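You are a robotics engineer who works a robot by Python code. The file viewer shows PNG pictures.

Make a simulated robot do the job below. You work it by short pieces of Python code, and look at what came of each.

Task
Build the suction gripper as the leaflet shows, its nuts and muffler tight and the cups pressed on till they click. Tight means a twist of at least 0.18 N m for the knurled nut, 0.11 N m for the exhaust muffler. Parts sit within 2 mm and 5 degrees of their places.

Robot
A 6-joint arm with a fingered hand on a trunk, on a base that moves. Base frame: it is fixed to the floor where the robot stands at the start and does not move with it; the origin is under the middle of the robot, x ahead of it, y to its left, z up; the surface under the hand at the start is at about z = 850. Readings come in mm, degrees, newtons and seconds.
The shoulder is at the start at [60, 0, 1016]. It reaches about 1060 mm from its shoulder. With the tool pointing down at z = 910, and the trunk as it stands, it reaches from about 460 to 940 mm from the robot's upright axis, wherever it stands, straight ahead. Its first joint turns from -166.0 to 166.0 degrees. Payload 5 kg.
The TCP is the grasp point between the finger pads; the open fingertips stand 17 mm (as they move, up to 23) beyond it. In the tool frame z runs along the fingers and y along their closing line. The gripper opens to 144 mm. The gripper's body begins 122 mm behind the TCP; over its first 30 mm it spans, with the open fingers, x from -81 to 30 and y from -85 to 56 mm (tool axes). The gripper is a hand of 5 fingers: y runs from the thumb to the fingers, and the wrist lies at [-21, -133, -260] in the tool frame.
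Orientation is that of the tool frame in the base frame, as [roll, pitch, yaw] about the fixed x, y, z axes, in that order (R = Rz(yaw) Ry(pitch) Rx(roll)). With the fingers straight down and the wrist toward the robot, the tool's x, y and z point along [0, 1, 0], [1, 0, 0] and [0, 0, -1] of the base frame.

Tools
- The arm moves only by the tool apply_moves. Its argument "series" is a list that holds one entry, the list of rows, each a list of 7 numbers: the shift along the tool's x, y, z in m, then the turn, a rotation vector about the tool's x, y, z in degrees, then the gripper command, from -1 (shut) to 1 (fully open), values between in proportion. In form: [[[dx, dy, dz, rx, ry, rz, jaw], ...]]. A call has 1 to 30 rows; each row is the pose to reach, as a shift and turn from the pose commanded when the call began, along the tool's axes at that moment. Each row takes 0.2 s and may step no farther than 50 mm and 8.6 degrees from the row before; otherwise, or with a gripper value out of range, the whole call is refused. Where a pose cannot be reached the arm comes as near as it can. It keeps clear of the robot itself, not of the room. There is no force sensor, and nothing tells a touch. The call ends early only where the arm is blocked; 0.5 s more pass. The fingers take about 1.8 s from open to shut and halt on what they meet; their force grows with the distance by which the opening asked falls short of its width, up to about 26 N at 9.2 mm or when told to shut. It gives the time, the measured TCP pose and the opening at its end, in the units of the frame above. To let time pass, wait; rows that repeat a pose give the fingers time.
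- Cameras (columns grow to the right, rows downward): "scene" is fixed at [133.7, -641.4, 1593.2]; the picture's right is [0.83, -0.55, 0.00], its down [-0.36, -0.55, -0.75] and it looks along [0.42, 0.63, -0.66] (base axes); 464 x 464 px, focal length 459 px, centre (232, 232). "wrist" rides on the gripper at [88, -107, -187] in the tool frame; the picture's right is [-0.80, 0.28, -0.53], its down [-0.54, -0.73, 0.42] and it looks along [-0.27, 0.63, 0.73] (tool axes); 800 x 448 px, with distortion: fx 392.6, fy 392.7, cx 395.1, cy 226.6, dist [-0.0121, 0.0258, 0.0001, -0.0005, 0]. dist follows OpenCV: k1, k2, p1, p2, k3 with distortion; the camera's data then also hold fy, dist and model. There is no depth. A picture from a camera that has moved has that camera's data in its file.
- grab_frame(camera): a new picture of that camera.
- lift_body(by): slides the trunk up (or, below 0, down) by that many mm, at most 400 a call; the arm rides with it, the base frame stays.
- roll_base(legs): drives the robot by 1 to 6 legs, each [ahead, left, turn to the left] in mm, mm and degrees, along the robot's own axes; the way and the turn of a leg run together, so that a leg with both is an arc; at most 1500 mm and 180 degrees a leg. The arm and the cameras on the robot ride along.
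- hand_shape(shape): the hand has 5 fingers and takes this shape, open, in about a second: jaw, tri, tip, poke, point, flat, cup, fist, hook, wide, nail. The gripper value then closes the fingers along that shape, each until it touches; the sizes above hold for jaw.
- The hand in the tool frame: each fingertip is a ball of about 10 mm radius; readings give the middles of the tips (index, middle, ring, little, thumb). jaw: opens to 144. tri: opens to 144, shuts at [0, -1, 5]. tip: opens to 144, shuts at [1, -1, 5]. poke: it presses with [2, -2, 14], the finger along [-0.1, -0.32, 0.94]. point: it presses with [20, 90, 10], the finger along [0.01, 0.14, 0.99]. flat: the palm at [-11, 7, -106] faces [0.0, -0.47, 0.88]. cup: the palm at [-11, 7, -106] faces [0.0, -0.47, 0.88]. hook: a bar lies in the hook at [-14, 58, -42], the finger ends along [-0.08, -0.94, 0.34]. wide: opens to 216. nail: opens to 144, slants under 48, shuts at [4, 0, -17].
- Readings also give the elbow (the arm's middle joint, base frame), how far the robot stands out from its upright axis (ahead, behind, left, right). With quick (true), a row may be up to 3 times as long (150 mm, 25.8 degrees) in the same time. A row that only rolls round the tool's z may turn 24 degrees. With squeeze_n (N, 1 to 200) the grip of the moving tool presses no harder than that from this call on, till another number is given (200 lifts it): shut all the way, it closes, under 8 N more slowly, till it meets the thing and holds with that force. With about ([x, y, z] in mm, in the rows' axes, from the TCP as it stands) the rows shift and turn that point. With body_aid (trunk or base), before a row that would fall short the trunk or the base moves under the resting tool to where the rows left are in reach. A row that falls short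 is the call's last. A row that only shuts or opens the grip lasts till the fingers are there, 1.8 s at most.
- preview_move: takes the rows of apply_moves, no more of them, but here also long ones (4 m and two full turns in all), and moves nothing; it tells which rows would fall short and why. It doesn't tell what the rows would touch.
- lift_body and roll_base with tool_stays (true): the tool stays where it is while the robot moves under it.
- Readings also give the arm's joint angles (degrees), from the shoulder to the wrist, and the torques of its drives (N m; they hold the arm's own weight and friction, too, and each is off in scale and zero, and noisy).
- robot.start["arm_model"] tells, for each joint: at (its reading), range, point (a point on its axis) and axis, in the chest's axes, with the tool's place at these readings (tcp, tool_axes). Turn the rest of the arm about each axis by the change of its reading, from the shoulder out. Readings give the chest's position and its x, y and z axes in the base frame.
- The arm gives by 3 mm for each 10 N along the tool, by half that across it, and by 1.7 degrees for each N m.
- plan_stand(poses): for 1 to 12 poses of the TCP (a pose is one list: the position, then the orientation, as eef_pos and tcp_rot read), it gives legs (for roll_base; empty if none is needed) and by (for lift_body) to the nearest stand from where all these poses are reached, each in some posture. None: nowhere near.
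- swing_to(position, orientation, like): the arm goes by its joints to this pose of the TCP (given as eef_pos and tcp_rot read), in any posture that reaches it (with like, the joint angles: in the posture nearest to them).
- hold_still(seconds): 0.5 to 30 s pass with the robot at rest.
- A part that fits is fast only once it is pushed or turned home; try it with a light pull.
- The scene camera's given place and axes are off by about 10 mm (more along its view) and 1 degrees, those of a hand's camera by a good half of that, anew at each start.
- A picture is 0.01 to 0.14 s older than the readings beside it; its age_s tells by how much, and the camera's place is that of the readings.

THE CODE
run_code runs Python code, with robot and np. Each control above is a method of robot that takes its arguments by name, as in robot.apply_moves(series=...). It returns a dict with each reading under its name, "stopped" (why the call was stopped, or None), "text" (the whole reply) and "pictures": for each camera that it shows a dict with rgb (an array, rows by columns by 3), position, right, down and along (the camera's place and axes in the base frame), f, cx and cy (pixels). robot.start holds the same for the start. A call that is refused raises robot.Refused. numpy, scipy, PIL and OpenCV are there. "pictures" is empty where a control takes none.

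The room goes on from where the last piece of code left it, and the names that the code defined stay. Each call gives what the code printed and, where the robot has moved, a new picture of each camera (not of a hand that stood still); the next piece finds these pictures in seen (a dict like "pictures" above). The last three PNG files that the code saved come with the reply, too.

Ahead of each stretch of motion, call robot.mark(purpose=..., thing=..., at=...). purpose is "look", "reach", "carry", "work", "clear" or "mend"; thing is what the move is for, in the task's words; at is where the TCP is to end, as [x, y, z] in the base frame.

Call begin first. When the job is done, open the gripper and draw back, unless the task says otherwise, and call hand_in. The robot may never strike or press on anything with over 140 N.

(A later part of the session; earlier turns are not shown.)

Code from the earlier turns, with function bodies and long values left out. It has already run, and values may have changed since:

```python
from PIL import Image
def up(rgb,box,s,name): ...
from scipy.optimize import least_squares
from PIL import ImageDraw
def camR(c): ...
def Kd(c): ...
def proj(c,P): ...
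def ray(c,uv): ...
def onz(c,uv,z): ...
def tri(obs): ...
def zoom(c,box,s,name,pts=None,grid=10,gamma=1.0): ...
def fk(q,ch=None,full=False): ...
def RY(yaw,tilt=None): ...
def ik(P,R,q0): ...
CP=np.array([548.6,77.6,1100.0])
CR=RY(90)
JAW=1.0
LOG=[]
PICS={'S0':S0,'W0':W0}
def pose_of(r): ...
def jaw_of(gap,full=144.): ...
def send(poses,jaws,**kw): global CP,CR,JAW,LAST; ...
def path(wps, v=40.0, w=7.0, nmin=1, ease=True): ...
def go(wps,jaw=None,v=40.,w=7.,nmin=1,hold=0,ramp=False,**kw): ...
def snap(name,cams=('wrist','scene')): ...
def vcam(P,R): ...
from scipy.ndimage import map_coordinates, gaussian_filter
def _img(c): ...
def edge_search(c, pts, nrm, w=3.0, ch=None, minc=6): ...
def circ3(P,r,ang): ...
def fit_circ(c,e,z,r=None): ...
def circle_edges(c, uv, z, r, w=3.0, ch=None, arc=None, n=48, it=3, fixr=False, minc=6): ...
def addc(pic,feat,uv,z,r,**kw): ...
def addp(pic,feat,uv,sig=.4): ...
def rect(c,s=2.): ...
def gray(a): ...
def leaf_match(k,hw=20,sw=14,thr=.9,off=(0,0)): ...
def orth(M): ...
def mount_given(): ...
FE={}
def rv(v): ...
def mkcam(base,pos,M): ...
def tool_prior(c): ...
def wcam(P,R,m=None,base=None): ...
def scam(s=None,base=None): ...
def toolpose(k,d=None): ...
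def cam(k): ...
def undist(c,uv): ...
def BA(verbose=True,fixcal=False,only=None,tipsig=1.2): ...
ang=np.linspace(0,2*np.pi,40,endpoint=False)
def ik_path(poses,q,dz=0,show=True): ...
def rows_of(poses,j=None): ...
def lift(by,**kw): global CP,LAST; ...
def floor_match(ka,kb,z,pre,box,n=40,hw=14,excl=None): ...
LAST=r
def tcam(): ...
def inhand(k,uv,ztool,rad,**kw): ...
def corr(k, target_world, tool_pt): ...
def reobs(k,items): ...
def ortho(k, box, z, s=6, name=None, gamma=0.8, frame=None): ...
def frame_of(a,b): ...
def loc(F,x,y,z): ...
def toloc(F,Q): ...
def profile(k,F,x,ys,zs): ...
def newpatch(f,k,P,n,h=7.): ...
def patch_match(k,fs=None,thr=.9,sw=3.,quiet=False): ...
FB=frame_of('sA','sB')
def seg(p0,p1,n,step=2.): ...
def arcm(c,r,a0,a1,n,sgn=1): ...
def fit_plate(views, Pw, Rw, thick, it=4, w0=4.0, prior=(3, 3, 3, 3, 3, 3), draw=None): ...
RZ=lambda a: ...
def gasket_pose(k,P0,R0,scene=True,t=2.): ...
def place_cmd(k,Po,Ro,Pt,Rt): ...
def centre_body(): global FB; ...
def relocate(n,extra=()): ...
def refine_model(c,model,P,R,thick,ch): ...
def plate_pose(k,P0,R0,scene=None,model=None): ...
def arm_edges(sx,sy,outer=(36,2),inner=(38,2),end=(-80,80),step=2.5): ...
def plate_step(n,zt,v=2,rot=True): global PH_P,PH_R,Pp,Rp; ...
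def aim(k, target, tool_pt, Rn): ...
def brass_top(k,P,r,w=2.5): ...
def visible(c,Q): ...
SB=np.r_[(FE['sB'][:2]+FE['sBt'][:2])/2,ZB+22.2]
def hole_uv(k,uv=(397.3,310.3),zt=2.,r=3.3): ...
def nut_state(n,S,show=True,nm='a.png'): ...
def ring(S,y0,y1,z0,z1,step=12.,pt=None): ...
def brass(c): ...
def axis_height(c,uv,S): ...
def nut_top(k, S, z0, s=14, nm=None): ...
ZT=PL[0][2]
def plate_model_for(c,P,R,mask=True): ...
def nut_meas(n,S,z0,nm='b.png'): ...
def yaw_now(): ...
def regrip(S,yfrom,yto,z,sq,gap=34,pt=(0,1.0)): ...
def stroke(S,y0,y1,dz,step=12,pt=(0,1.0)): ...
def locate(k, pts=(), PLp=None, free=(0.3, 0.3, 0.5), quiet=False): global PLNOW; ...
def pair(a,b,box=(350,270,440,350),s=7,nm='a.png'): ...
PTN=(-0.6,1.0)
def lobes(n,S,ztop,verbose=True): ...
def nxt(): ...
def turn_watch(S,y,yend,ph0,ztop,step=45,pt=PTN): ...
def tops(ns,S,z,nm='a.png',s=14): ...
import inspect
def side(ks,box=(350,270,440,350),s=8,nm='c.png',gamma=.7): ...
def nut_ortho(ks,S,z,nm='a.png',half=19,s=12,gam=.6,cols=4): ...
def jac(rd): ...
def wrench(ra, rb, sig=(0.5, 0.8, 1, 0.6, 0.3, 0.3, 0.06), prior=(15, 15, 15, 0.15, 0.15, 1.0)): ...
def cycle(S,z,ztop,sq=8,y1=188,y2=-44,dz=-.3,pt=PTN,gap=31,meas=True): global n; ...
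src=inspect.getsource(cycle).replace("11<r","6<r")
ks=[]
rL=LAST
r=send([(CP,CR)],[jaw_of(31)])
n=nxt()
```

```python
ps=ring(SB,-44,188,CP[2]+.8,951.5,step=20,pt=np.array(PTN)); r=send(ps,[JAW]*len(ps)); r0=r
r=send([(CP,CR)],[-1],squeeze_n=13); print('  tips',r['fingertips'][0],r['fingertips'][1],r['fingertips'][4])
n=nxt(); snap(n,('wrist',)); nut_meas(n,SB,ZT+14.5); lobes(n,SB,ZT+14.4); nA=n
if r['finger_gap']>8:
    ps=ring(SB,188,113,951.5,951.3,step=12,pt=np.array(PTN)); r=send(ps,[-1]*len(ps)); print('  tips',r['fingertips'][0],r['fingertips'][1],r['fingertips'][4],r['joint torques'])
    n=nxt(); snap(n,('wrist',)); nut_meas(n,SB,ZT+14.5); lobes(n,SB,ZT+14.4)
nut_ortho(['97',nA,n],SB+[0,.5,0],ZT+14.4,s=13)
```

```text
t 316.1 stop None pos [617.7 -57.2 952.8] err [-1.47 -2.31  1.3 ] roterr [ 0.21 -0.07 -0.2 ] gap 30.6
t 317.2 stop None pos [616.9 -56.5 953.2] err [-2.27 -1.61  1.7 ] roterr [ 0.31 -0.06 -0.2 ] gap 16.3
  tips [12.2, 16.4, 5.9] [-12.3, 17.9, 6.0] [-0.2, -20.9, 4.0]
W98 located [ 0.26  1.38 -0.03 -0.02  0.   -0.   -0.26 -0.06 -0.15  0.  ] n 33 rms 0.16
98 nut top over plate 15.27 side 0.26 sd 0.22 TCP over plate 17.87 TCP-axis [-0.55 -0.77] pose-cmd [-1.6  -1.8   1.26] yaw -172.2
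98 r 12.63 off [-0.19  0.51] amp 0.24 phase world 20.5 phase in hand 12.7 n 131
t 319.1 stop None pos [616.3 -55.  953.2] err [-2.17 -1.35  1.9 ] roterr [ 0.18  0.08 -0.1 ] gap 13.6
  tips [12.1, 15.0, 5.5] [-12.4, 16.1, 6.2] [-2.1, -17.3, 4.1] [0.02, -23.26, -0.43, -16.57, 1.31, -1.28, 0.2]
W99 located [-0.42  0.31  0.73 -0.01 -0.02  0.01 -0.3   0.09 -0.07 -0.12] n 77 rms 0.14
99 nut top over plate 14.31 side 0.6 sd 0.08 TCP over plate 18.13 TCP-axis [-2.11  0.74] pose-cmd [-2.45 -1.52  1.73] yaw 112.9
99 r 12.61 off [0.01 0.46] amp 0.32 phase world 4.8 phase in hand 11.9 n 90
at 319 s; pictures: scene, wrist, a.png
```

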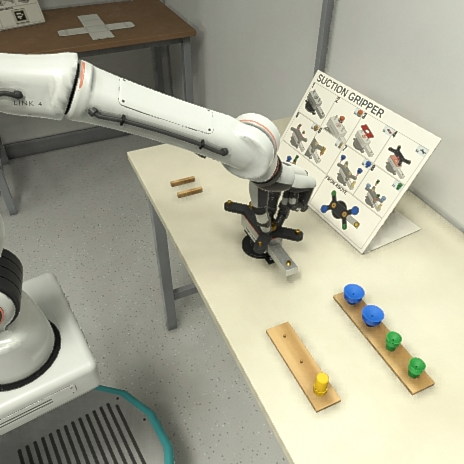

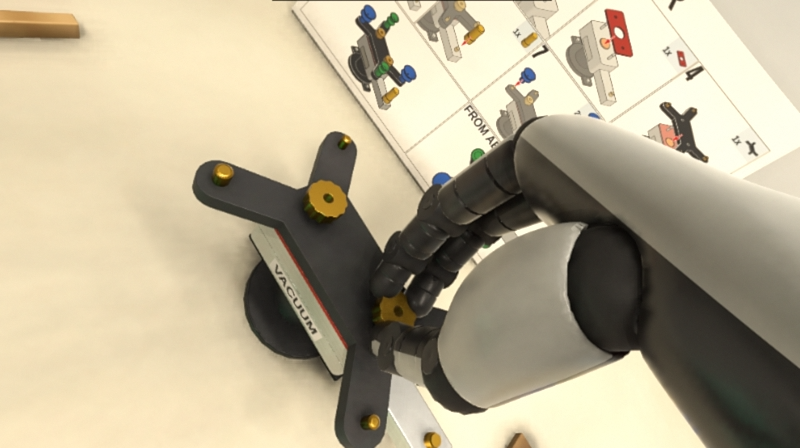

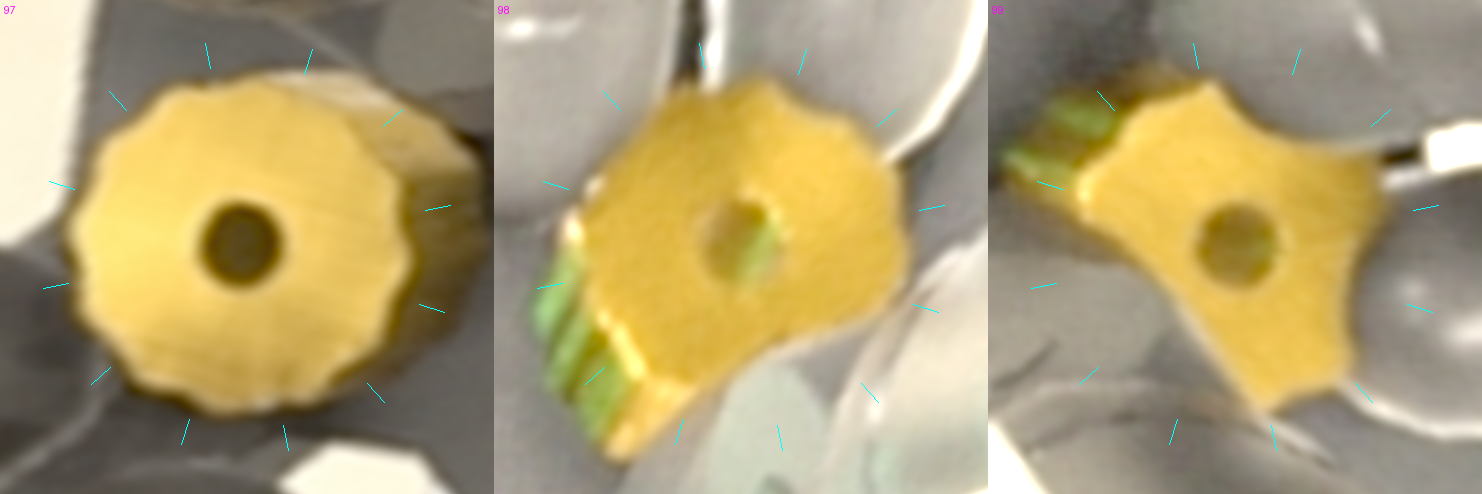

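```python
ph=11.9; y=113; ks=[n]
while y>-20:
    ps=ring(SB,y,y-45,CP[2],CP[2]-.1,step=10,pt=np.array(PTN)); y-=45; r=send(ps,[-1]*len(ps)); print('  tips',r['fingertips'][0],r['fingertips'][1],r['fingertips'][4],r['joint torques'])
    n=nxt(); snap(n,('wrist',)); nut_meas(n,SB,ZT+14.3); w,ih=lobes(n,SB,ZT+14.3); ks.append(n)
    lag=(ih-ph+8)%30-8; ph=ih; print('  lag',lag)
    if abs(lag)>6: break
nut_ortho(ks,SB+[0,.5,0],ZT+14.3,s=11)
```

```text
t 320.7 stop None pos [616.8 -53.6 951.3] err [-2.12 -0.72  0.1 ] roterr [0.04 0.09 0.2 ] gap 14.7
  tips [12.1, 15.0, 5.5] [-13.2, 16.2, 5.2] [-1.4, -19.0, 4.1] [0.43, -20.03, -0.39, -16.1, -0.78, -1.94, 0.13]
W100 located [ 0.32  0.06  1.45 -0.03 -0.04 -0.   -0.3  -0.07 -0.02 -0.05] n 89 rms 0.22
100 nut top over plate 13.62 side 0.3 sd 0.08 TCP over plate 17.89 TCP-axis [-1.18  1.6 ] pose-cmd [-1.98 -1.43  1.58] yaw 68.2
100 r 12.59 off [-0.13  0.61] amp 0.21 phase world 6.4 phase in hand 28.3 n 96
  lag 16.36739177411701
at 321 s; pictures: scene, wrist, a.png
```

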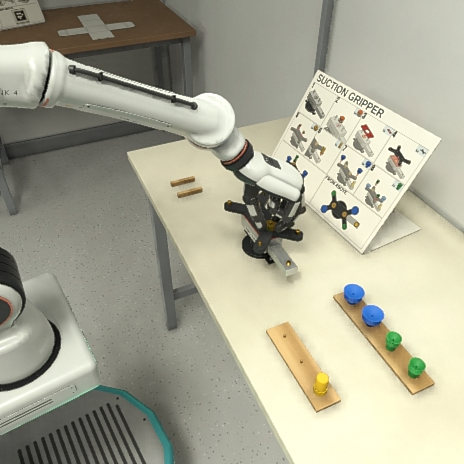

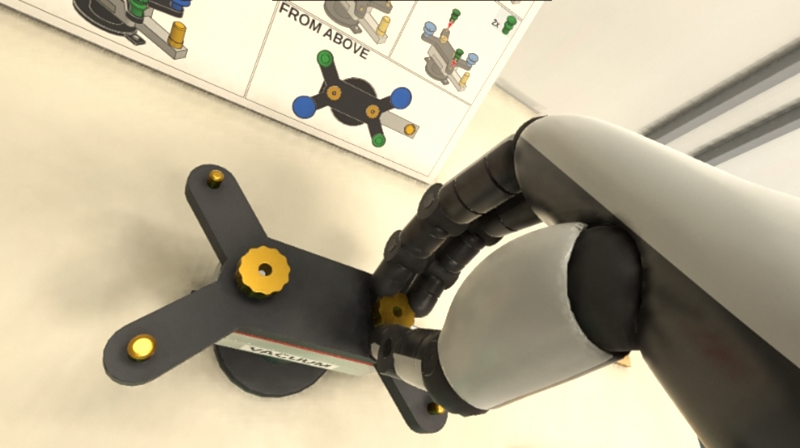

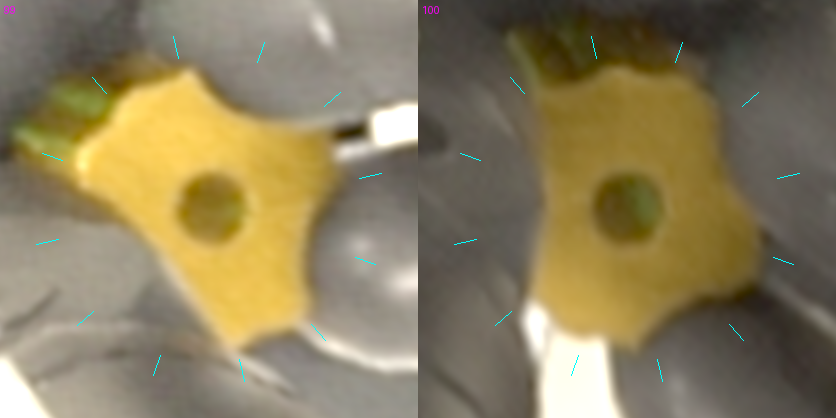

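```python
ps=ring(SB,68,48,CP[2],CP[2]-.2,step=5,pt=np.array(PTN)); r=send(ps,[-1]*len(ps),squeeze_n=26); print('  tips',r['fingertips'][0],r['fingertips'][1],r['fingertips'][4],r['joint torques'],r['tcp_rot'])
n=nxt(); snap(n,('wrist',)); nut_meas(n,SB,ZT+14.3); w,ih=lobes(n,SB,ZT+14.3); ks=['100',n]
ps=ring(SB,48,33,CP[2],CP[2]-.2,step=5,pt=np.array(PTN)); r=send(ps,[-1]*len(ps)); print('  tips',r['fingertips'][0],r['fingertips'][1],r['fingertips'][4],r['joint torques'],r['tcp_rot']); rL=r
n=nxt(); snap(n,('wrist',)); nut_meas(n,SB,ZT+14.3); w,ih=lobes(n,SB,ZT+14.3); ks.append(n)
nut_ortho(ks,SB+[0,.5,0],ZT+14.3,s=11)
```

```text
t 322.1 stop None pos [617.9 -52.2 952.3] err [-1.38  0.5   1.3 ] roterr [ 0.01 -0.14  0.2 ] gap 14.2
  tips [12.2, 13.2, 4.1] [-14.3, 17.2, 5.0] [-0.6, -18.3, 4.2] [3.67, -20.77, -0.32, -16.89, -2.75, -0.96, 0.26] [179.9, -0.1, 48.2]
W101 located [ 0.05  0.22  0.27  0.01 -0.01  0.   -0.25 -0.01 -0.05 -0.2 ] n 65 rms 0.14
101 nut top over plate 13.6 side 0.09 sd 0.07 TCP over plate 17.46 TCP-axis [0.65 3.46] pose-cmd [-0.51  0.25  1.35] yaw 48.2
101 r 12.65 off [-0.08  0.6 ] amp 0.41 phase world 3.1 phase in hand 14.9 n 120
t 323.1 stop None pos [619.4 -52.7 952.7] err [-0.18 -0.05  1.9 ] roterr [-0.   -0.36  0.8 ] gap 14.1
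  tips [12.0, 11.1, 3.9] [-12.5, 17.4, 4.8] [-3.8, -17.8, 3.1] [4.38, -21.7, -0.3, -15.28, -2.81, 0.16, 0.22] [179.8, -0.3, 33.8]
W102 located [ 0.12  0.19  0.12 -0.01 -0.01  0.01 -0.2  -0.03 -0.05 -0.33] n 53 rms 0.12
102 nut top over plate 13.68 side -0.34 sd 0.04 TCP over plate 17.63 TCP-axis [1.35 4.06] pose-cmd [-0.11  0.8   1.72] yaw 33.8
102 r 12.45 off [-0.37  0.58] amp 0.34 phase world 23.4 phase in hand 19.6 n 105
at 323 s; pictures: scene, wrist, a.png
```

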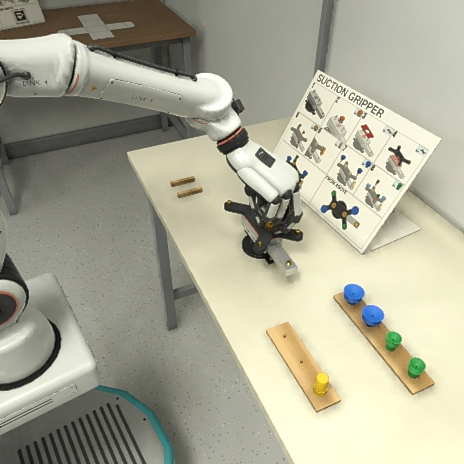

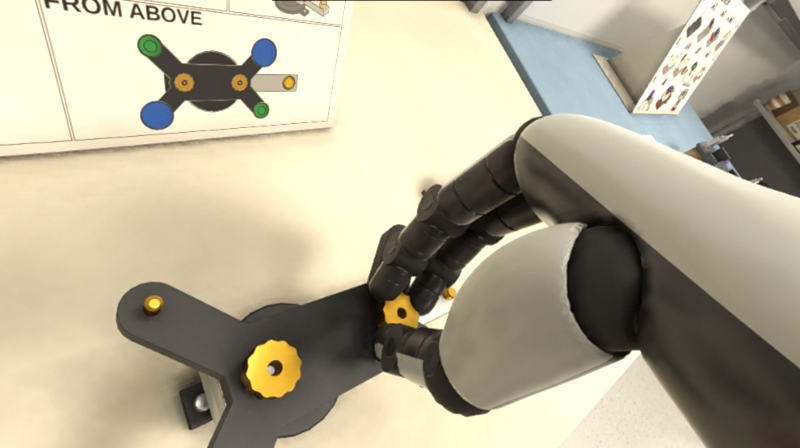

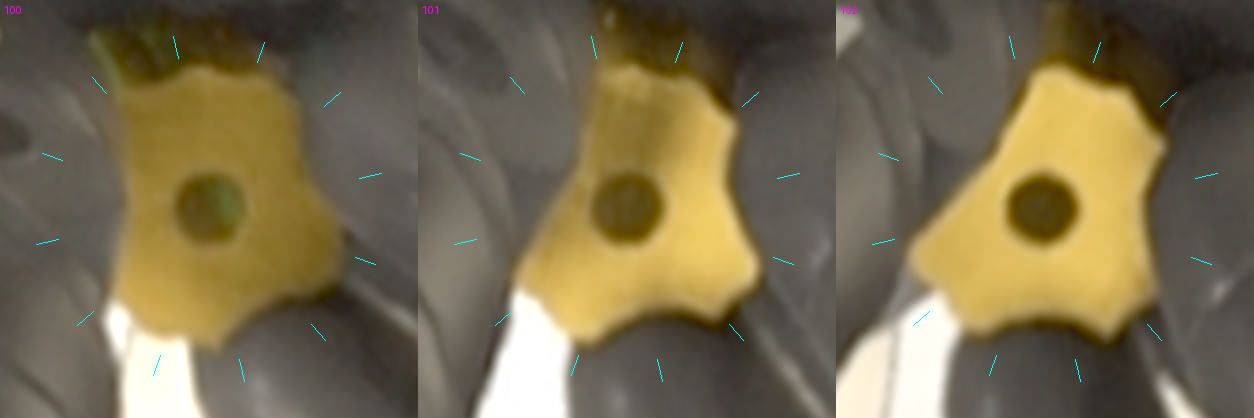

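```python
ps=ring(SB,33,15,CP[2],CP[2]-.2,step=5,pt=np.array(PTN)); r=send(ps,[-1]*len(ps)); print('  tips',r['fingertips'][0],r['fingertips'][1],r['fingertips'][4],r['joint torques'],r['tcp_rot']); rL=r
n=nxt(); snap(n,('wrist',)); nut_meas(n,SB,ZT+14.3); w,ih=lobes(n,SB,ZT+14.3); ks=['102',n]
r=send([(CP+[0,0,.8],CR)],[jaw_of(31)]); print(wrench(rL,r), rL['tcp_rot'], r['tcp_rot'],r['joint torques'])
n=nxt(); snap(n); nut_meas(n,SB,ZT+14.3); w,ih=lobes(n,SB,ZT+14.3); ks.append(n)
nut_ortho(ks,SB+[0,.5,0],ZT+14.3,s=11)
```

```text
t 324.2 stop None pos [619.7 -53.6 953.7] err [-0.24 -0.91  3.1 ] roterr [-0.26 -0.18  0.7 ] gap 12.7
  tips [12.0, 14.9, 4.7] [-13.5, 16.2, 5.0] [-2.9, -17.4, 4.1] [2.29, -23.12, -0.17, -14.06, -2.86, -0.31, 0.42] [179.7, -0.1, 15.7]
W103 located [-0.92 -0.12 -0.2   0.    0.01  0.01 -0.28  0.14  0.03 -0.37] n 40 rms 0.11
103 nut top over plate 13.64 side -0.47 sd 0.28 TCP over plate 18.08 TCP-axis [0.03 2.04] pose-cmd [-1.79 -1.19  2.37] yaw 15.7
103 r 12.3 off [0.01 0.64] amp 0.28 phase world 19.3 phase in hand 3.6 n 105
t 325.6 stop None pos [618.4 -53.8 950.9] err [-1.54 -1.11 -0.5 ] roterr [-0.03  0.1   0.1 ] gap 32.1
(array([ 2.  , -4.36, -2.14, -0.  , -0.02, -0.36]), array([1.2 , 0.81, 1.22, 0.14, 0.15, 0.12])) [179.7, -0.1, 15.7] [180.0, 0.1, 15.1] [-0.36, -24.01, 0.13, -14.6, -2.15, -0.37, 0.03]
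W104 located [-0.   -0.31  0.51  0.03  0.01  0.   -0.33  0.    0.07 -0.12] n 39 rms 0.21
104 nut top over plate 13.48 side -0.37 sd 0.26 TCP over plate 17.04 TCP-axis [-0.31  1.12] pose-cmd [-2.13 -2.1   0.53] yaw 15.1
104 r 12.47 off [-0.19  0.97] amp 0.27 phase world 18.4 phase in hand 3.3 n 183
at 326 s; pictures: scene, wrist, a.png
```

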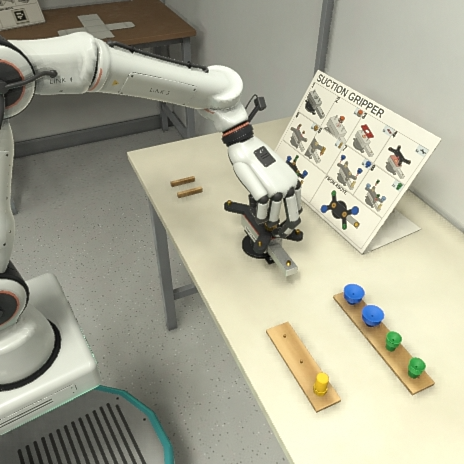

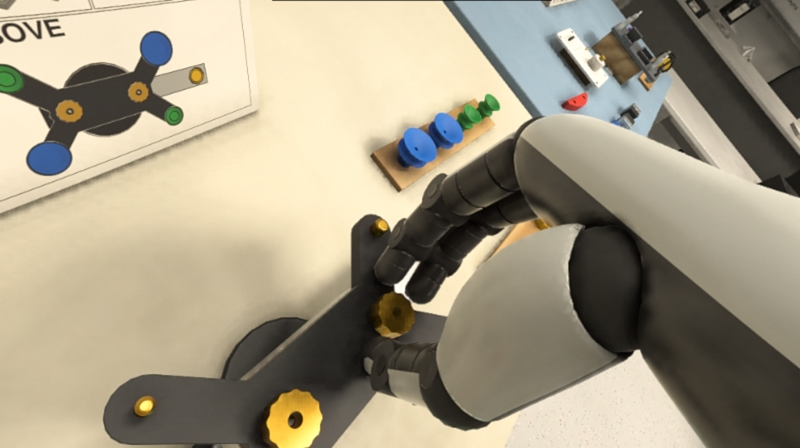

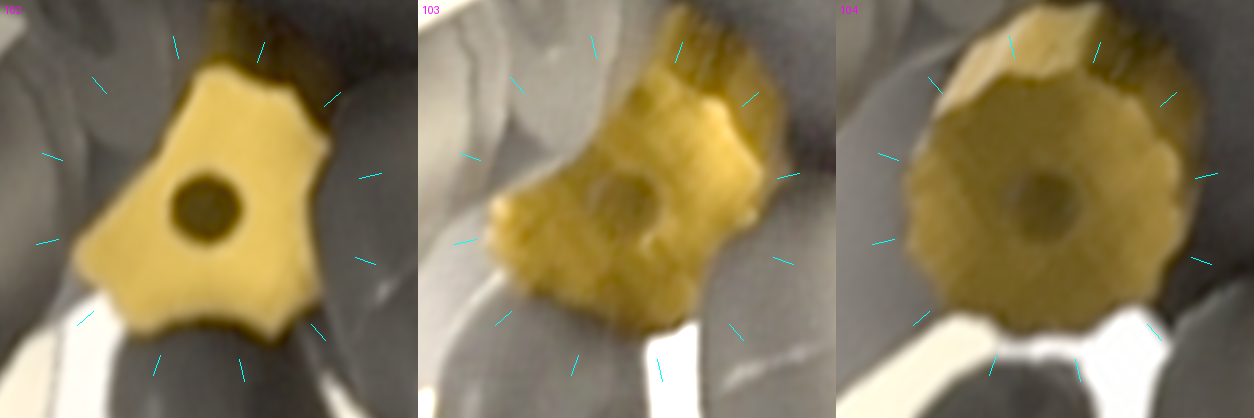

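```python
M0=np.array([490,-383,900.])
good=[]
for k in PICS:
    if k[0]!='W': continue
    try: c=cam(k)
    except Exception: continue
    if (M0-c['position'])@c['along']<50: continue
    u=proj(c,M0)[0]
    if 15<u[0]<785 and 8<u[1]<440:
        px=PICS[k]['rgb'][int(u[1])-3:int(u[1])+4,int(u[0])-3:int(u[0])+4].reshape(-1,3).mean(0)
        if px[0]>1.6*px[2] and px[0]>120: good.append(k); print(k,u,round(np.linalg.norm(M0-c['position'])),c['position'].round(),px.round())
def sheet(ks,P,half=35,s=6,nm='a.png',cols=4,pts=None,gamma=1.):
    ims=[]
    for k in ks:
        c=cam(k); u=proj(c,P)[0]; im=zoom(c,(u[0]-half,u[1]-half,u[0]-half+2*half,u[1]-half+2*half),s,nm,pts=None if pts is None else proj(c,pts(c) if callable(pts) else pts),gamma=gamma)
        ImageDraw.Draw(im).text((30,30),k,fill=(255,0,0)); ims.append(im)
    w=2*half*s; rows=(len(ims)+cols-1)//cols; im=Image.new('RGB',(w*min(cols,len(ims)),w*rows))
    for i,a in enumerate(ims): im.paste(a,((i%cols)*w,(i//cols)*w))
    im.save(nm)
sheet(good[-12:],M0-[0,0,18],half=34,s=6)
```

```text
W36 [532.08 408.59] 287 [ 401. -180. 1082.] [255. 238.  79.]
W37 [559.33 406.88] 274 [ 402. -180. 1061.] [254. 239.  80.]
W38 [543.43 410.4 ] 281 [ 403. -180. 1074.] [255. 226.  75.]
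W60 [440.05  29.81] 589 [ 758.   84. 1138.] [253. 239. 119.]
W77 [494.92  78.83] 605 [ 743.  111. 1140.] [253. 228. 114.]
W84 [692.4 427.8] 602 [ 584.  161. 1139.] [187. 166.  97.]
W90 [358.86  11.78] 498 [ 759.  -39. 1140.] [254. 232.  97.]
W91 [358.46  10.45] 498 [ 760.  -40. 1140.] [254. 238. 105.]
W92 [359.51  13.67] 499 [ 760.  -38. 1140.] [254. 253. 111.]
W93 [358.58  12.9 ] 498 [ 759.  -39. 1140.] [254. 231. 102.]
W94 [358.36  12.56] 499 [ 759.  -38. 1139.] [254. 244. 103.]
W95 [360.2   10.99] 497 [ 759.  -40. 1139.] [254. 243. 123.]
W96 [360.1   13.77] 498 [ 760.  -40. 1141.] [254. 254. 124.]
W97 [359.61  11.09] 497 [ 760.  -41. 1140.] [254. 245.  97.]
W101 [641.65 374.14] 538 [ 598.   87. 1139.] [254. 254. 116.]
at 326 s; pictures: a.png
```

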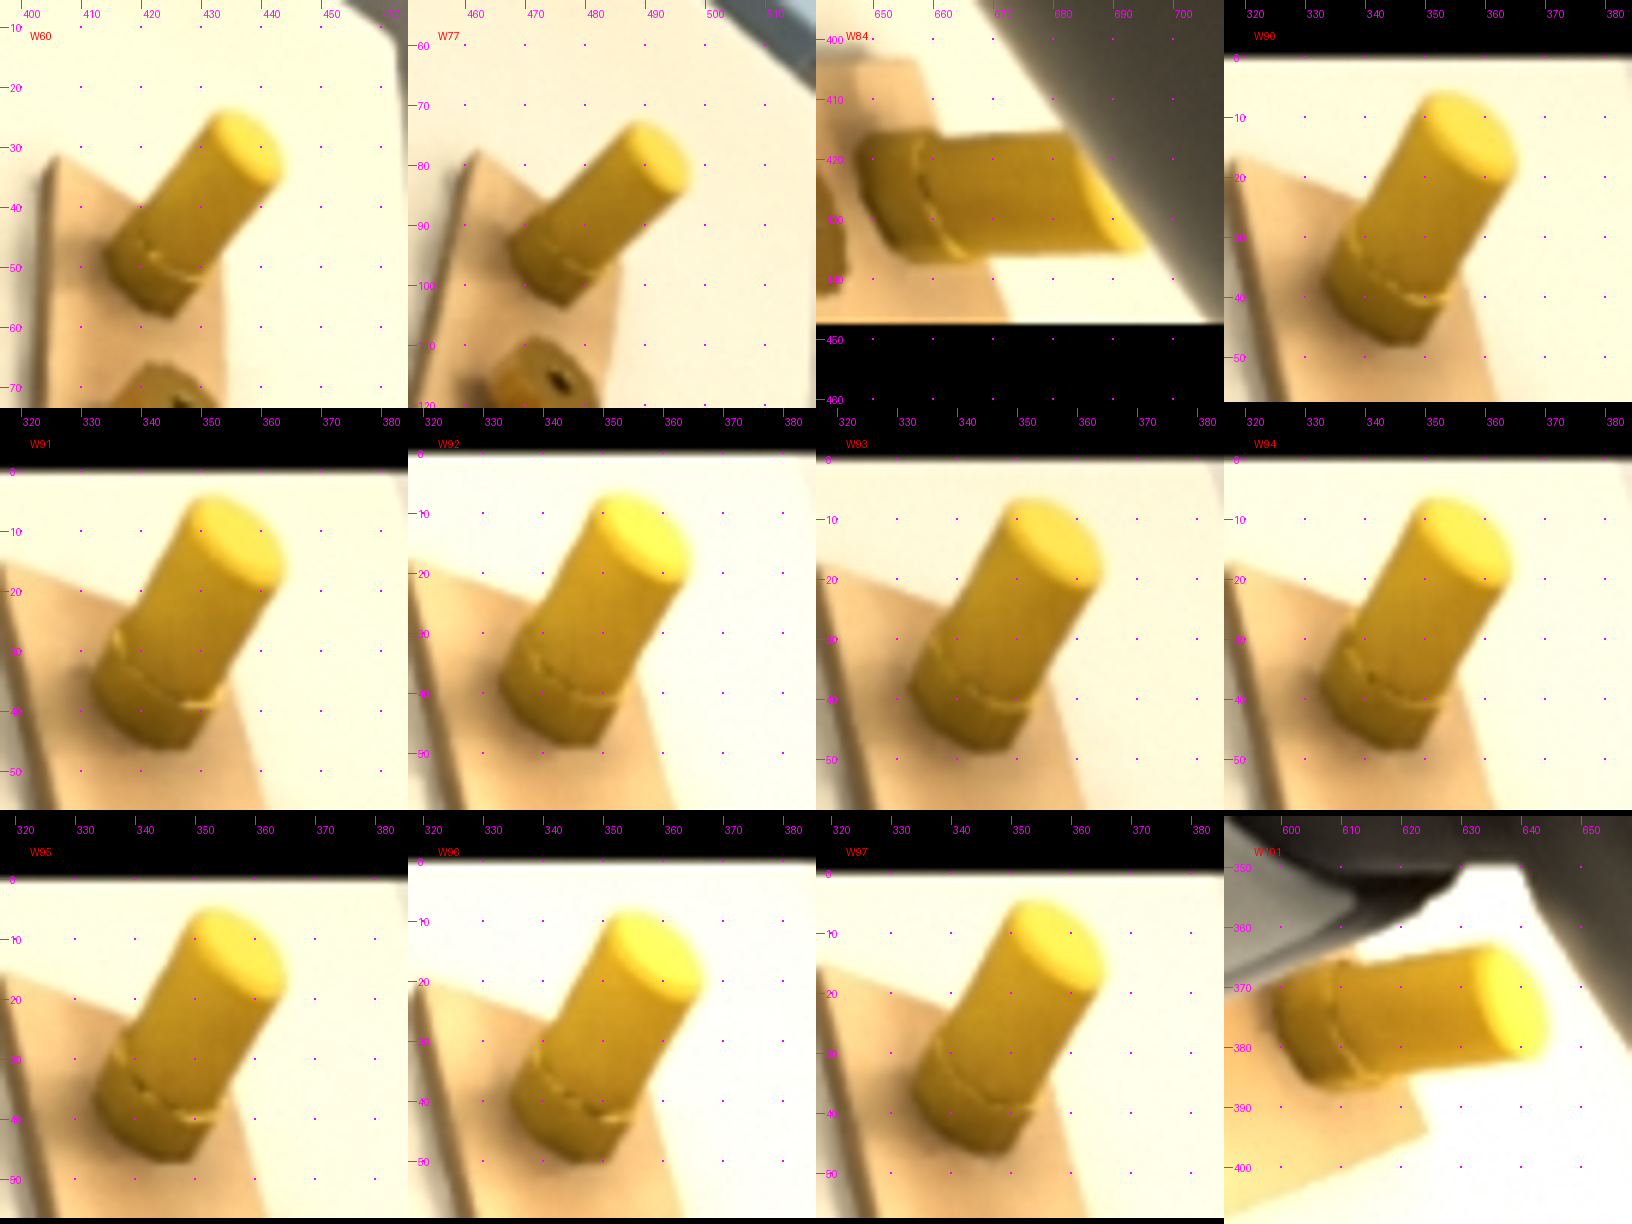

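```python
def blobc(k,P,half=22,score=None,frac=.5):
    c=cam(k); u=proj(c,P)[0]; rgb=PICS[k]['rgb'].astype(float)
    x0,y0=max(int(u[0])-half,0),max(int(u[1])-half,0); s=rgb[y0:int(u[1])+half,x0:int(u[0])+half]
    m=(s[...,1]>185)&(s[...,2]<165)&(s[...,1]>.8*s[...,0])&(s[...,1]-s[...,2]>85)
    from scipy.ndimage import label,binary_opening
    L,nn=label(binary_opening(m)); i=1+np.argmax([(L==j+1).sum() for j in range(nn)]); yy,xx=np.nonzero(L==i)
    return np.array([xx.mean()+x0,yy.mean()+y0])
obs=[(cam(k),blobc(k,M0)) for k in ['W36','W37','W38','W60','W77','W93','W97','W101','S104']]
MT,res=tri(obs); print(MT,res)
def mpts(c): return np.vstack([circ3(MT,10,ang),circ3(np.r_[MT[:2],857.5],12,ang),circ3(np.r_[MT[:2],869.5],12,ang)])
sheet(['W36','W37','W93','W101','W77','S104'],MT-[0,0,18],half=45,s=6,cols=3,pts=mpts)
for k in ['W36','W37','W38']:
    e,Pc,rr,sd=circle_edges(cam(k),proj(cam(k),MT)[0],MT[2],10,w=3); print(k,Pc,rr,sd)
```

```text
[ 490.82 -384.17  897.8 ] [array([-0.7, -4.4]), array([0.5, 1.1]), array([-0.1,  0.7]), array([0.1, 0.7]), array([0.5, 0.4]), array([-0.2,  0.1]), array([-0.4,  0.1]), array([1.4, 0.7]), array([0.6, 0.5])]
W36 [ 492.37 -382.59  897.8 ] 10.832346810405944 0.12421378423087341
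W37 [ 491.92 -382.78  897.8 ] 10.42143640088754 0.3654848819746025
W38 [ 491.89 -383.06  897.8 ] 10.4473230244727 0.32900553134777516
at 326 s; pictures: a.png
```

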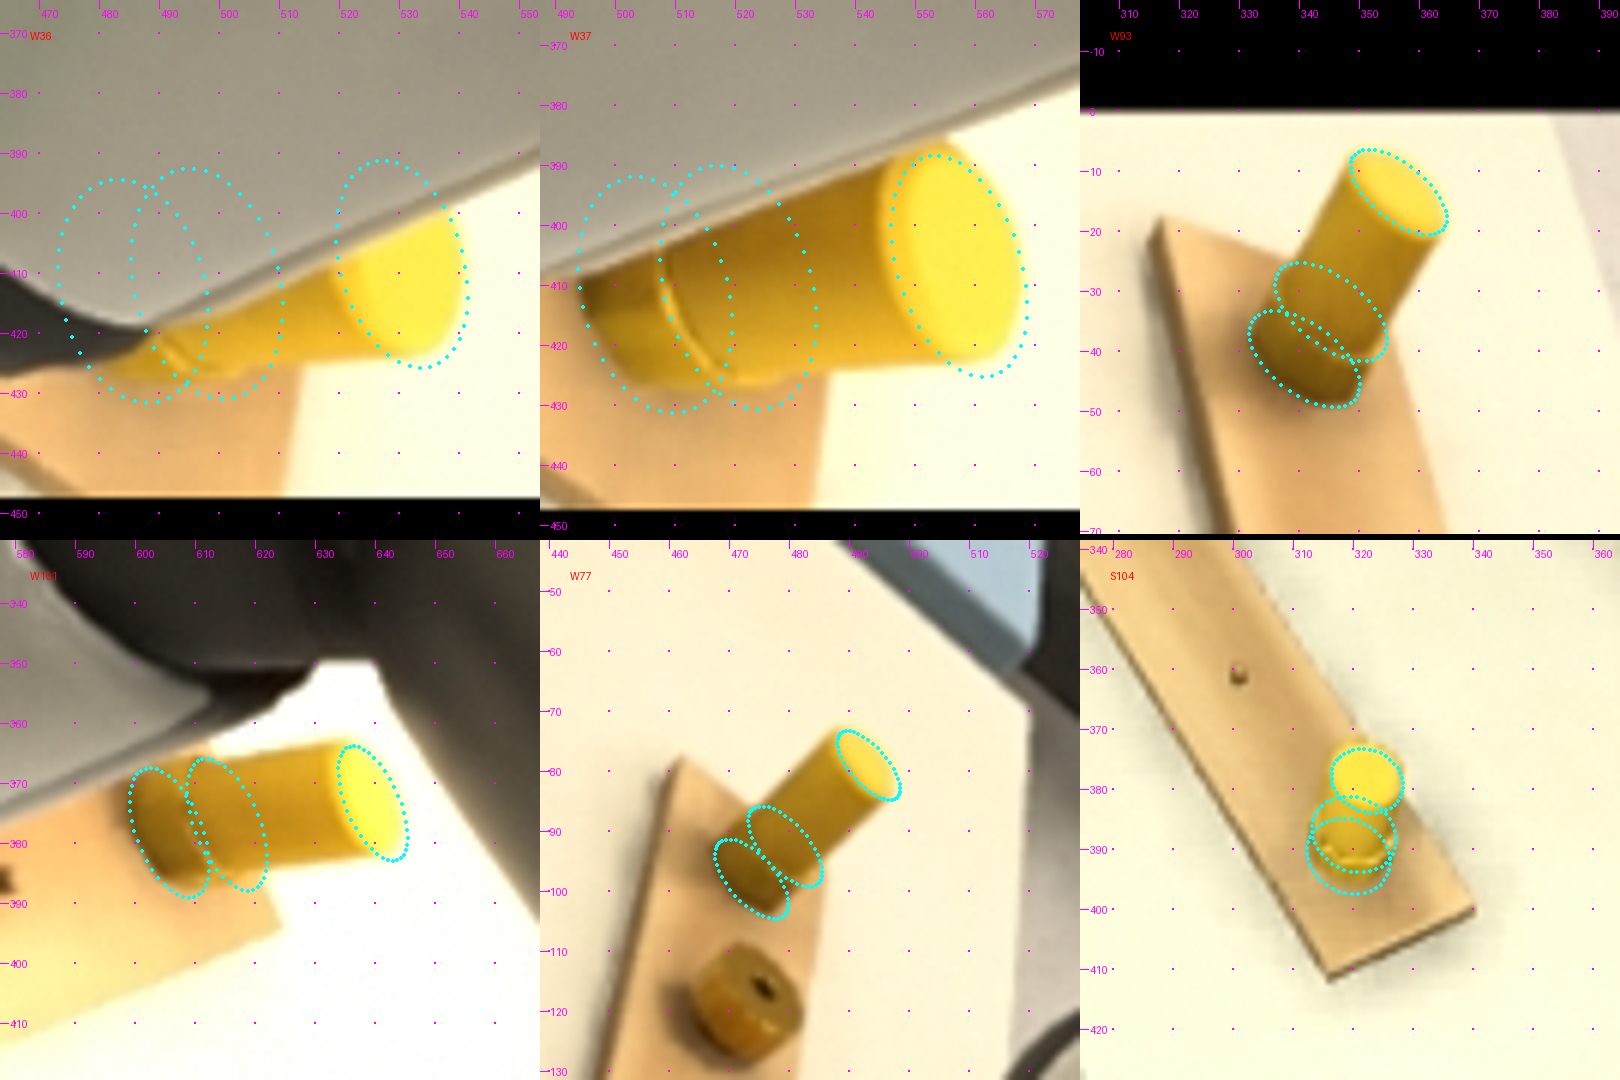

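```python
MT=np.array([491.6,-383.2,897.6])
EX=np.array(FE['ext'][:3],float); print(FE['ext'])
ks=['W79','W93','W97','W88','W89','W99','W86','W77']
for k in ks: print(k,proj(cam(k),EX))
sheet(ks,EX,half=20,s=10,pts=lambda c:np.vstack([circ3(EX,3.5,ang[::2]),circ3(EX-[0,0,7.5],4.5,ang[::2])]))
```

```text
[ 605.86 -139.98  911.17    0.  ]
W79 [[329.65 123.01]]
W93 [[341.56 212.17]]
W97 [[342.56 211.17]]
W88 [[268.17 448.19]]
W89 [[276.51 449.95]]
W99 [[436.14 441.06]]
W86 [[211.02   1.1 ]]
W77 [[418.21 164.69]]
at 326 s; pictures: a.png
```

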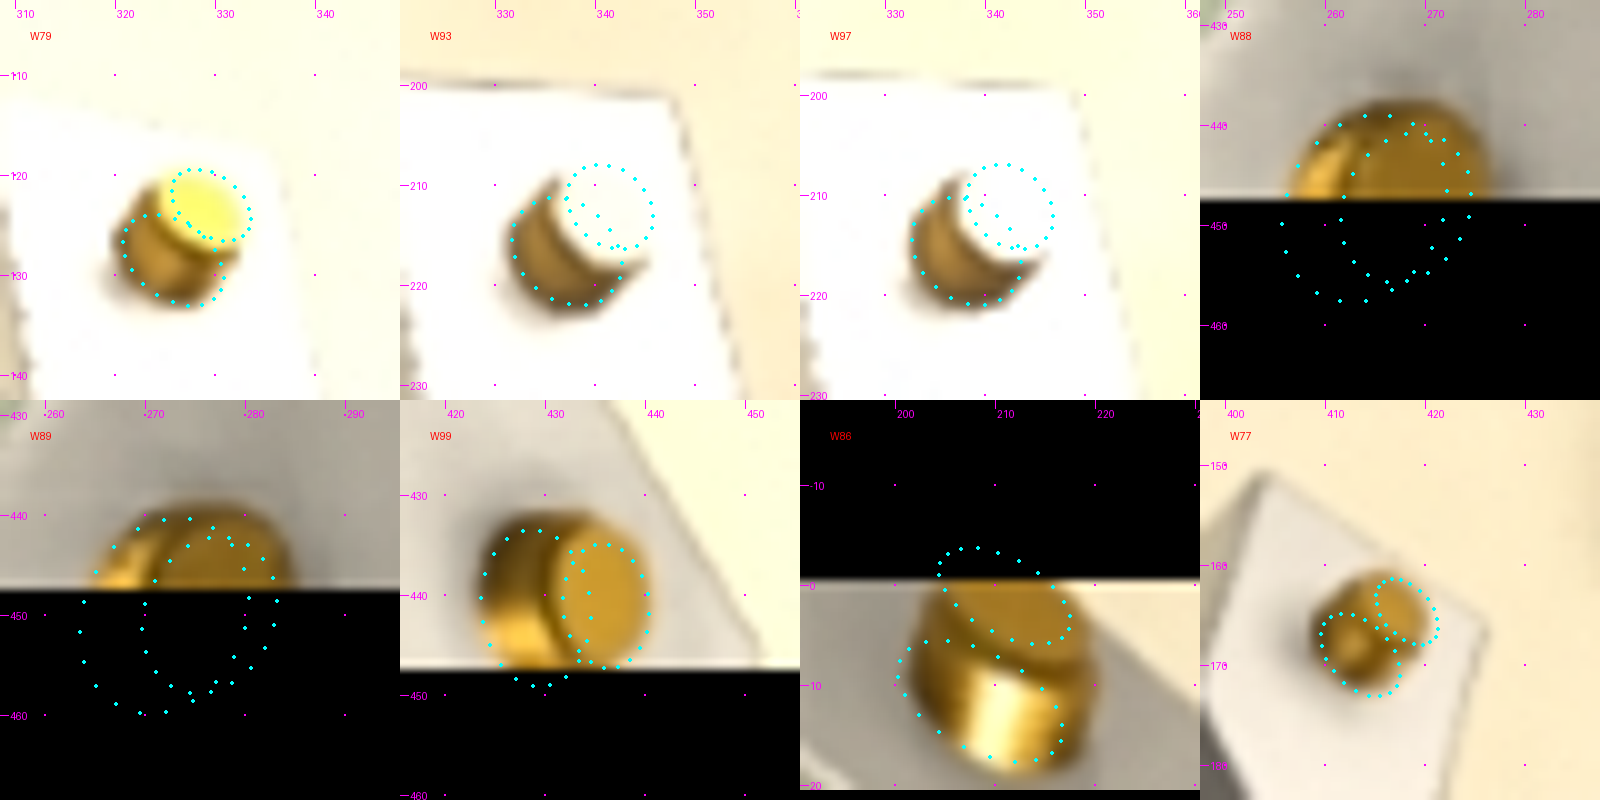

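```python
EX2,res=tri([(cam('W79'),(328.4,123.2)),(cam('W77'),(416.8,164.6)),(cam('W99'),(435.8,440.3)),(cam('W88'),(269.3,447.7)),(cam('W89'),(277.3,449))]); print(EX2,res,toloc(FB,EX2) if toloc.__code__.co_argcount==2 else '')
robot.mark(purpose="reach",thing="exhaust muffler",at=[491.0,-383.0,889.5])
r=go([(CP+[0,0,28],RY(18)),((590,-135,984),RY(40)),((505,-350,950),RY(84)),((492.3,-380.2,924),RY(88))],jaw=jaw_of(33),v=35)
n=nxt(); snap(n); k='W'+n; c=cam(k); u=proj(c,MT)[0]; print(u)
zoom(c,(u[0]-65,u[1]-50,u[0]+45,u[1]+60),8,'a.png',pts=proj(c,np.vstack([circ3(MT,10.3,ang),circ3(MT-[0,0,28],10.3,ang)])),gamma=.8)
```

```text
[ 606.54 -139.72  910.55] [array([0.3, 0.5]), array([0.4, 0.3]), array([ 0. , -0.4]), array([-0.2,  0.6]), array([0.2, 1.1])] [[   0.08 -124.73]]
t 329.9 stop None pos [ 490.4 -381.3  926. ] err [-1.9 -1.1  2. ] roterr [ 0.3  -0.11  0.2 ] gap 33.2
[377.63 321.56]
at 330 s; pictures: scene, wrist, a.png
```

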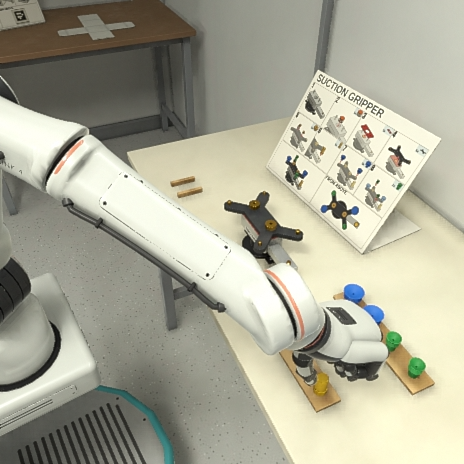

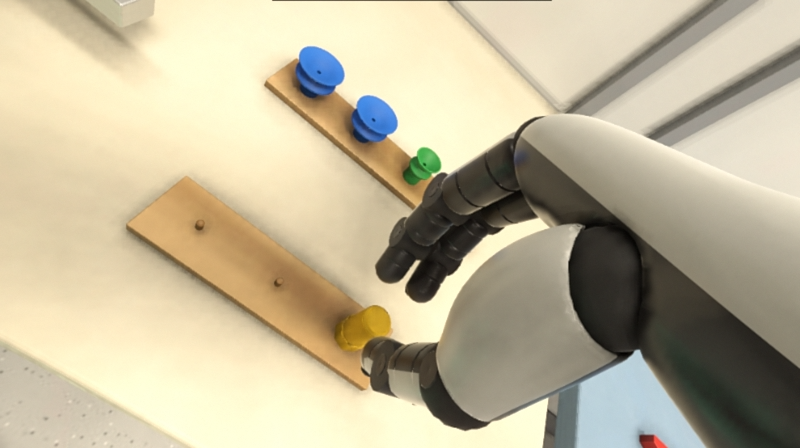

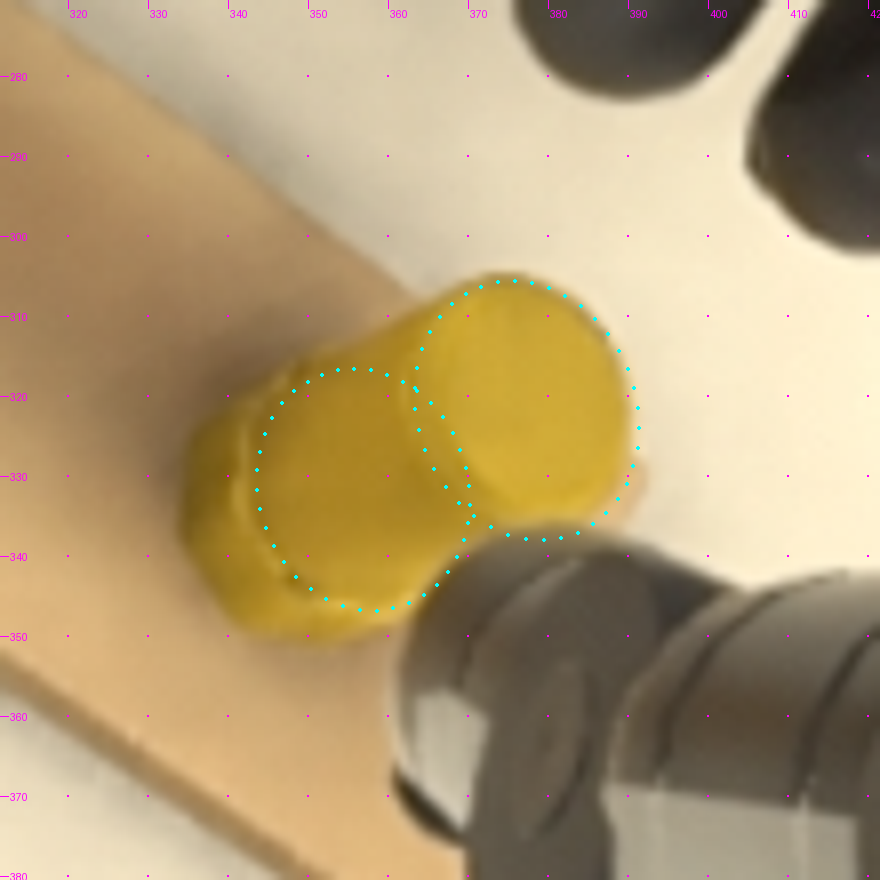

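```python
e,Pc,rr,sd=circle_edges(c,u,897.0,10.3,w=3,arc=[(240,30)],fixr=True); print(Pc,sd,toolpose(k)[0])
cmd=aim(k,np.r_[Pc[:2],890],(0,1.4,0),RY(88)); cmd[2]=887.5; print(cmd)
r=go([(cmd+[0,0,22],RY(88)),(cmd,RY(88))],v=10,nmin=3)
n=nxt(); snap(n,('wrist',)); nM0=n
r=send([(CP,CR)]*2,[-1]*2,squeeze_n=8); print(r['fingertips'])
robot.mark(purpose="carry",thing="exhaust muffler",at=[606.4,-139.8,940.0])
if r['finger_gap']>5:
    r=go([(CP+[0,0,18],CR)],v=6,nmin=3); print(r['fingertips'])
n=nxt(); snap(n); k='W'+n
side([nM0,n],box=(345,265,445,365),s=8,gamma=.8)
```

```text
[ 492.26 -382.63  897.  ] 0.08704015103511811 [ 490.24 -382.13  924.9 ]
[ 492.92 -380.65  887.5 ]
t 331.3 stop None pos [ 491.7 -382.4  888.6] err [-1.22 -1.75  1.1 ] roterr [ 0.3  -0.01  0.2 ] gap 33.2
t 332.8 stop None pos [ 489.4 -382.5  887.9] err [-3.52 -1.85  0.4 ] roterr [ 0.3  -0.11  0.2 ] gap 11.9
[[12.1, 15.6, 5.5], [-13.0, 14.7, 6.4], [-34.9, -9.8, -83.2], [-50.4, -11.0, -91.4], [1.0, -16.8, 4.6]]
t 334.1 stop None pos [ 490.6 -381.3  907.1] err [-2.32 -0.65  1.6 ] roterr [ 0.3  -0.11  0.1 ] gap 12.8
[[11.9, 15.0, 5.3], [-13.0, 14.7, 6.4], [-35.1, -6.7, -92.3], [-51.7, -7.7, -99.9], [0.0, -18.1, 3.8]]
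at 334 s; pictures: scene, wrist, c.png
```

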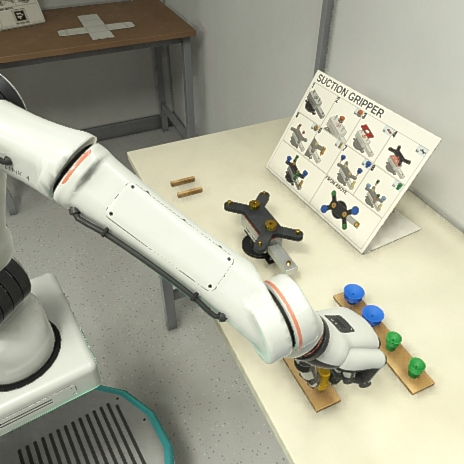

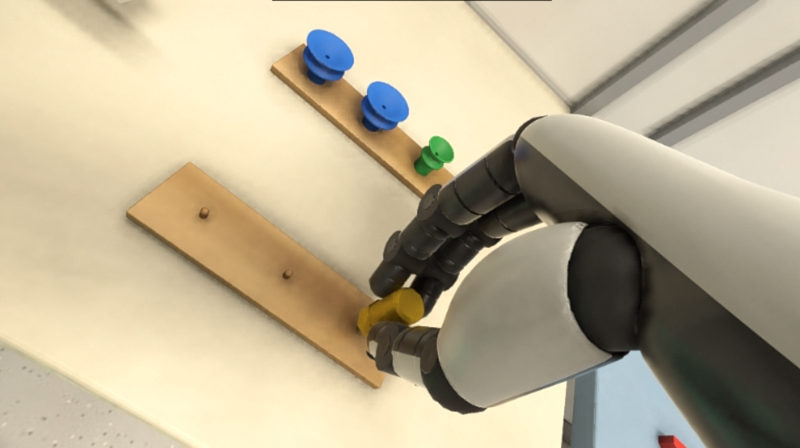

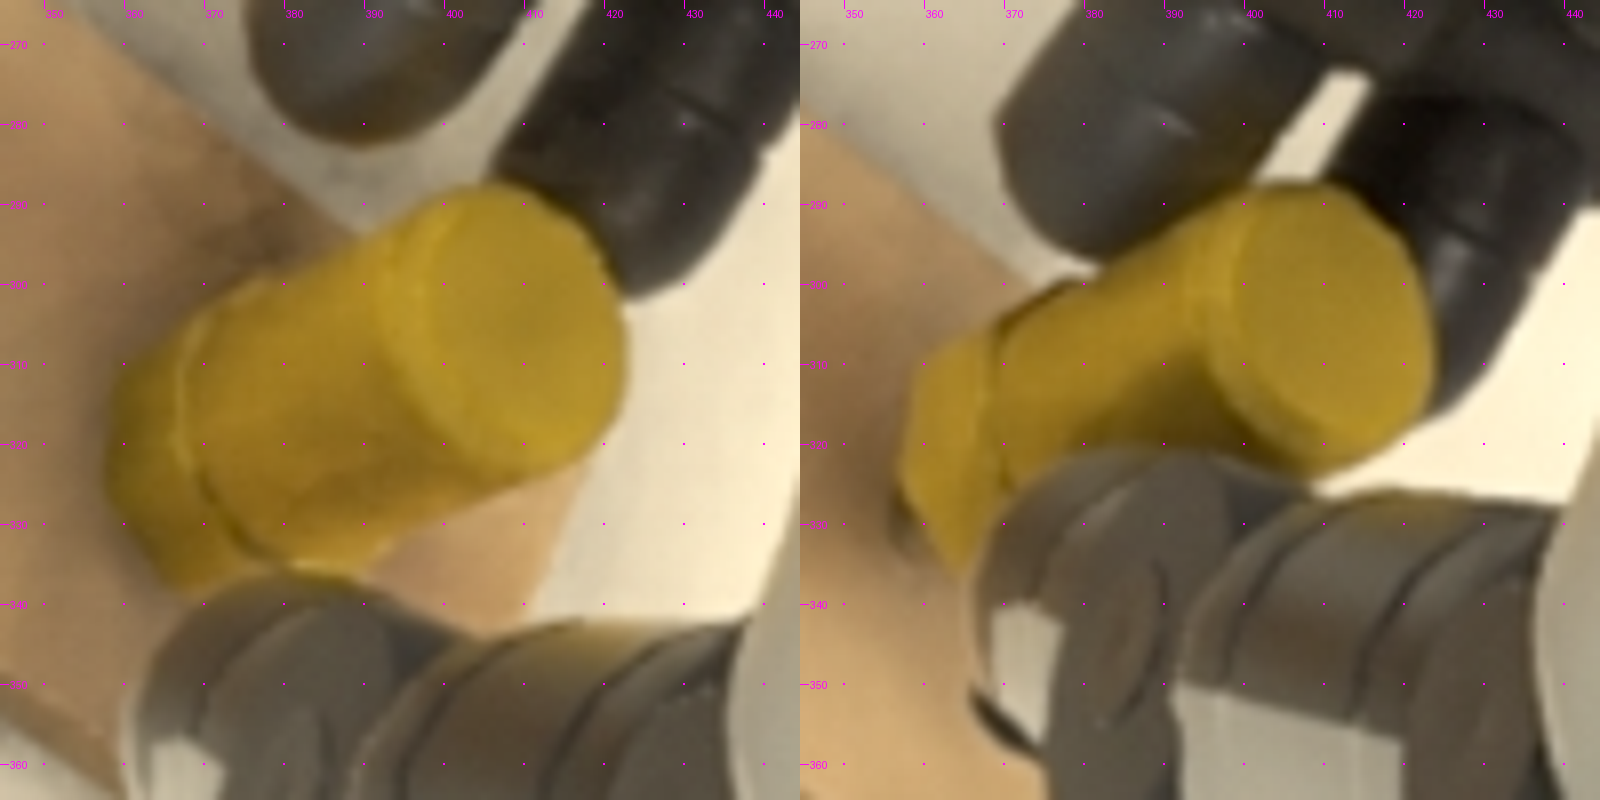

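```python
YEL=lambda v:(v[...,0]+v[...,1])/2-v[...,2]
def muff_fit(k,x0=(0,1.4,-9.6,0,0),zprior=(-9.6,.6),nm=None):
    # in-hand pose: top centre (x,y,z) and the axis' tilt; edges: top rim, barrel's upper side, the step to the hex
    c=wcam(np.zeros(3),np.eye(3),base=PICS[k]); im=_img(PICS[k]); Y=YEL(im); Lm=im.mean(2)
    def model(x):
        T=x[:3]; a=np.array([x[3],x[4],1.]); a/=np.linalg.norm(a); v=c['position']-T; v-=a*(v@a); D=np.linalg.norm(v); v/=D; w=np.cross(a,v); R0=10.3
        P=[];N=[];kind=[]
        for t in np.radians(np.arange(105,256,6)): d=np.cos(t)*v+np.sin(t)*w; P.append(T+1.3*a+R0*d if abs(np.degrees(t)-180)>50 else T+.9*a+(R0-.35)*d); N.append(d); kind.append(0)
        t0=np.arccos(R0/D)
        for sg in (1,-1):
            d=np.cos(t0)*v+sg*np.sin(t0)*w
            for h in np.arange(3,24,1.5): P.append(T+h*a+R0*d); N.append(d); kind.append(1 if sg>0 else 2)
        return np.array(P),np.array(N),np.array(kind)
    x=np.array(x0,float)
    for it in range(3):
        P,N,kind=model(x); u=proj(c,P); nn=proj(c,P+.2*N)-u; nn/=np.linalg.norm(nn,axis=1)[:,None]
        s=np.arange(-3,3.01,.1); E=[];ok=[]
        for p,q in zip(u,nn):
            pts=p+s[:,None]*q; v=map_coordinates(gaussian_filter(Y,.5),[pts[:,1],pts[:,0]],order=1); g=v[:-10]-v[10:]; i=g.argmax(); E.append(p+s[i+5]*q); ok.append(g[i]>12 and 0<i<len(g)-1)
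        E=np.array(E); ok=np.array(ok)
        def f(x):
            P,_,_=model(x); return np.r_[((proj(c,P)-E)*nn).sum(1)[ok]/.3,(x[2]-zprior[0])/zprior[1],x[3:]/.04]
        o=least_squares(f,x,loss='cauchy'); x=o.x
    if nm: zoom(PICS[k],(345,265,445,365),8,nm,pts=np.vstack([proj(c,model(x)[0])]),gamma=.8)
    a=np.array([x[3],x[4],1.]); a/=np.linalg.norm(a)
    print(k,'top',x[:3],'tilt deg',np.degrees(x[3:]),'bottom',x[:3]+40*a,'n',ok.sum(),[int(ok[kind==j].sum()) for j in range(3)])
    return x
print(toolpose('W'+nM0)[0])
muff_fit('W'+nM0,zprior=(-9.0,.3),nm='a.png'); xm=muff_fit(k,zprior=(-9.9,.5),nm='b.png')
```

```text
[ 490.58 -382.77  888.6 ]
W106 top [-0.66  2.36 -8.95] tilt deg [-0.04  0.22] bottom [-0.68  2.52 31.04] n 40 [26, 14, 0]
W107 top [-0.39  2.53 -9.76] tilt deg [-0.75 -0.07] bottom [-0.91  2.48 30.23] n 42 [26, 14, 2]
at 334 s; pictures: a.png, b.png
```

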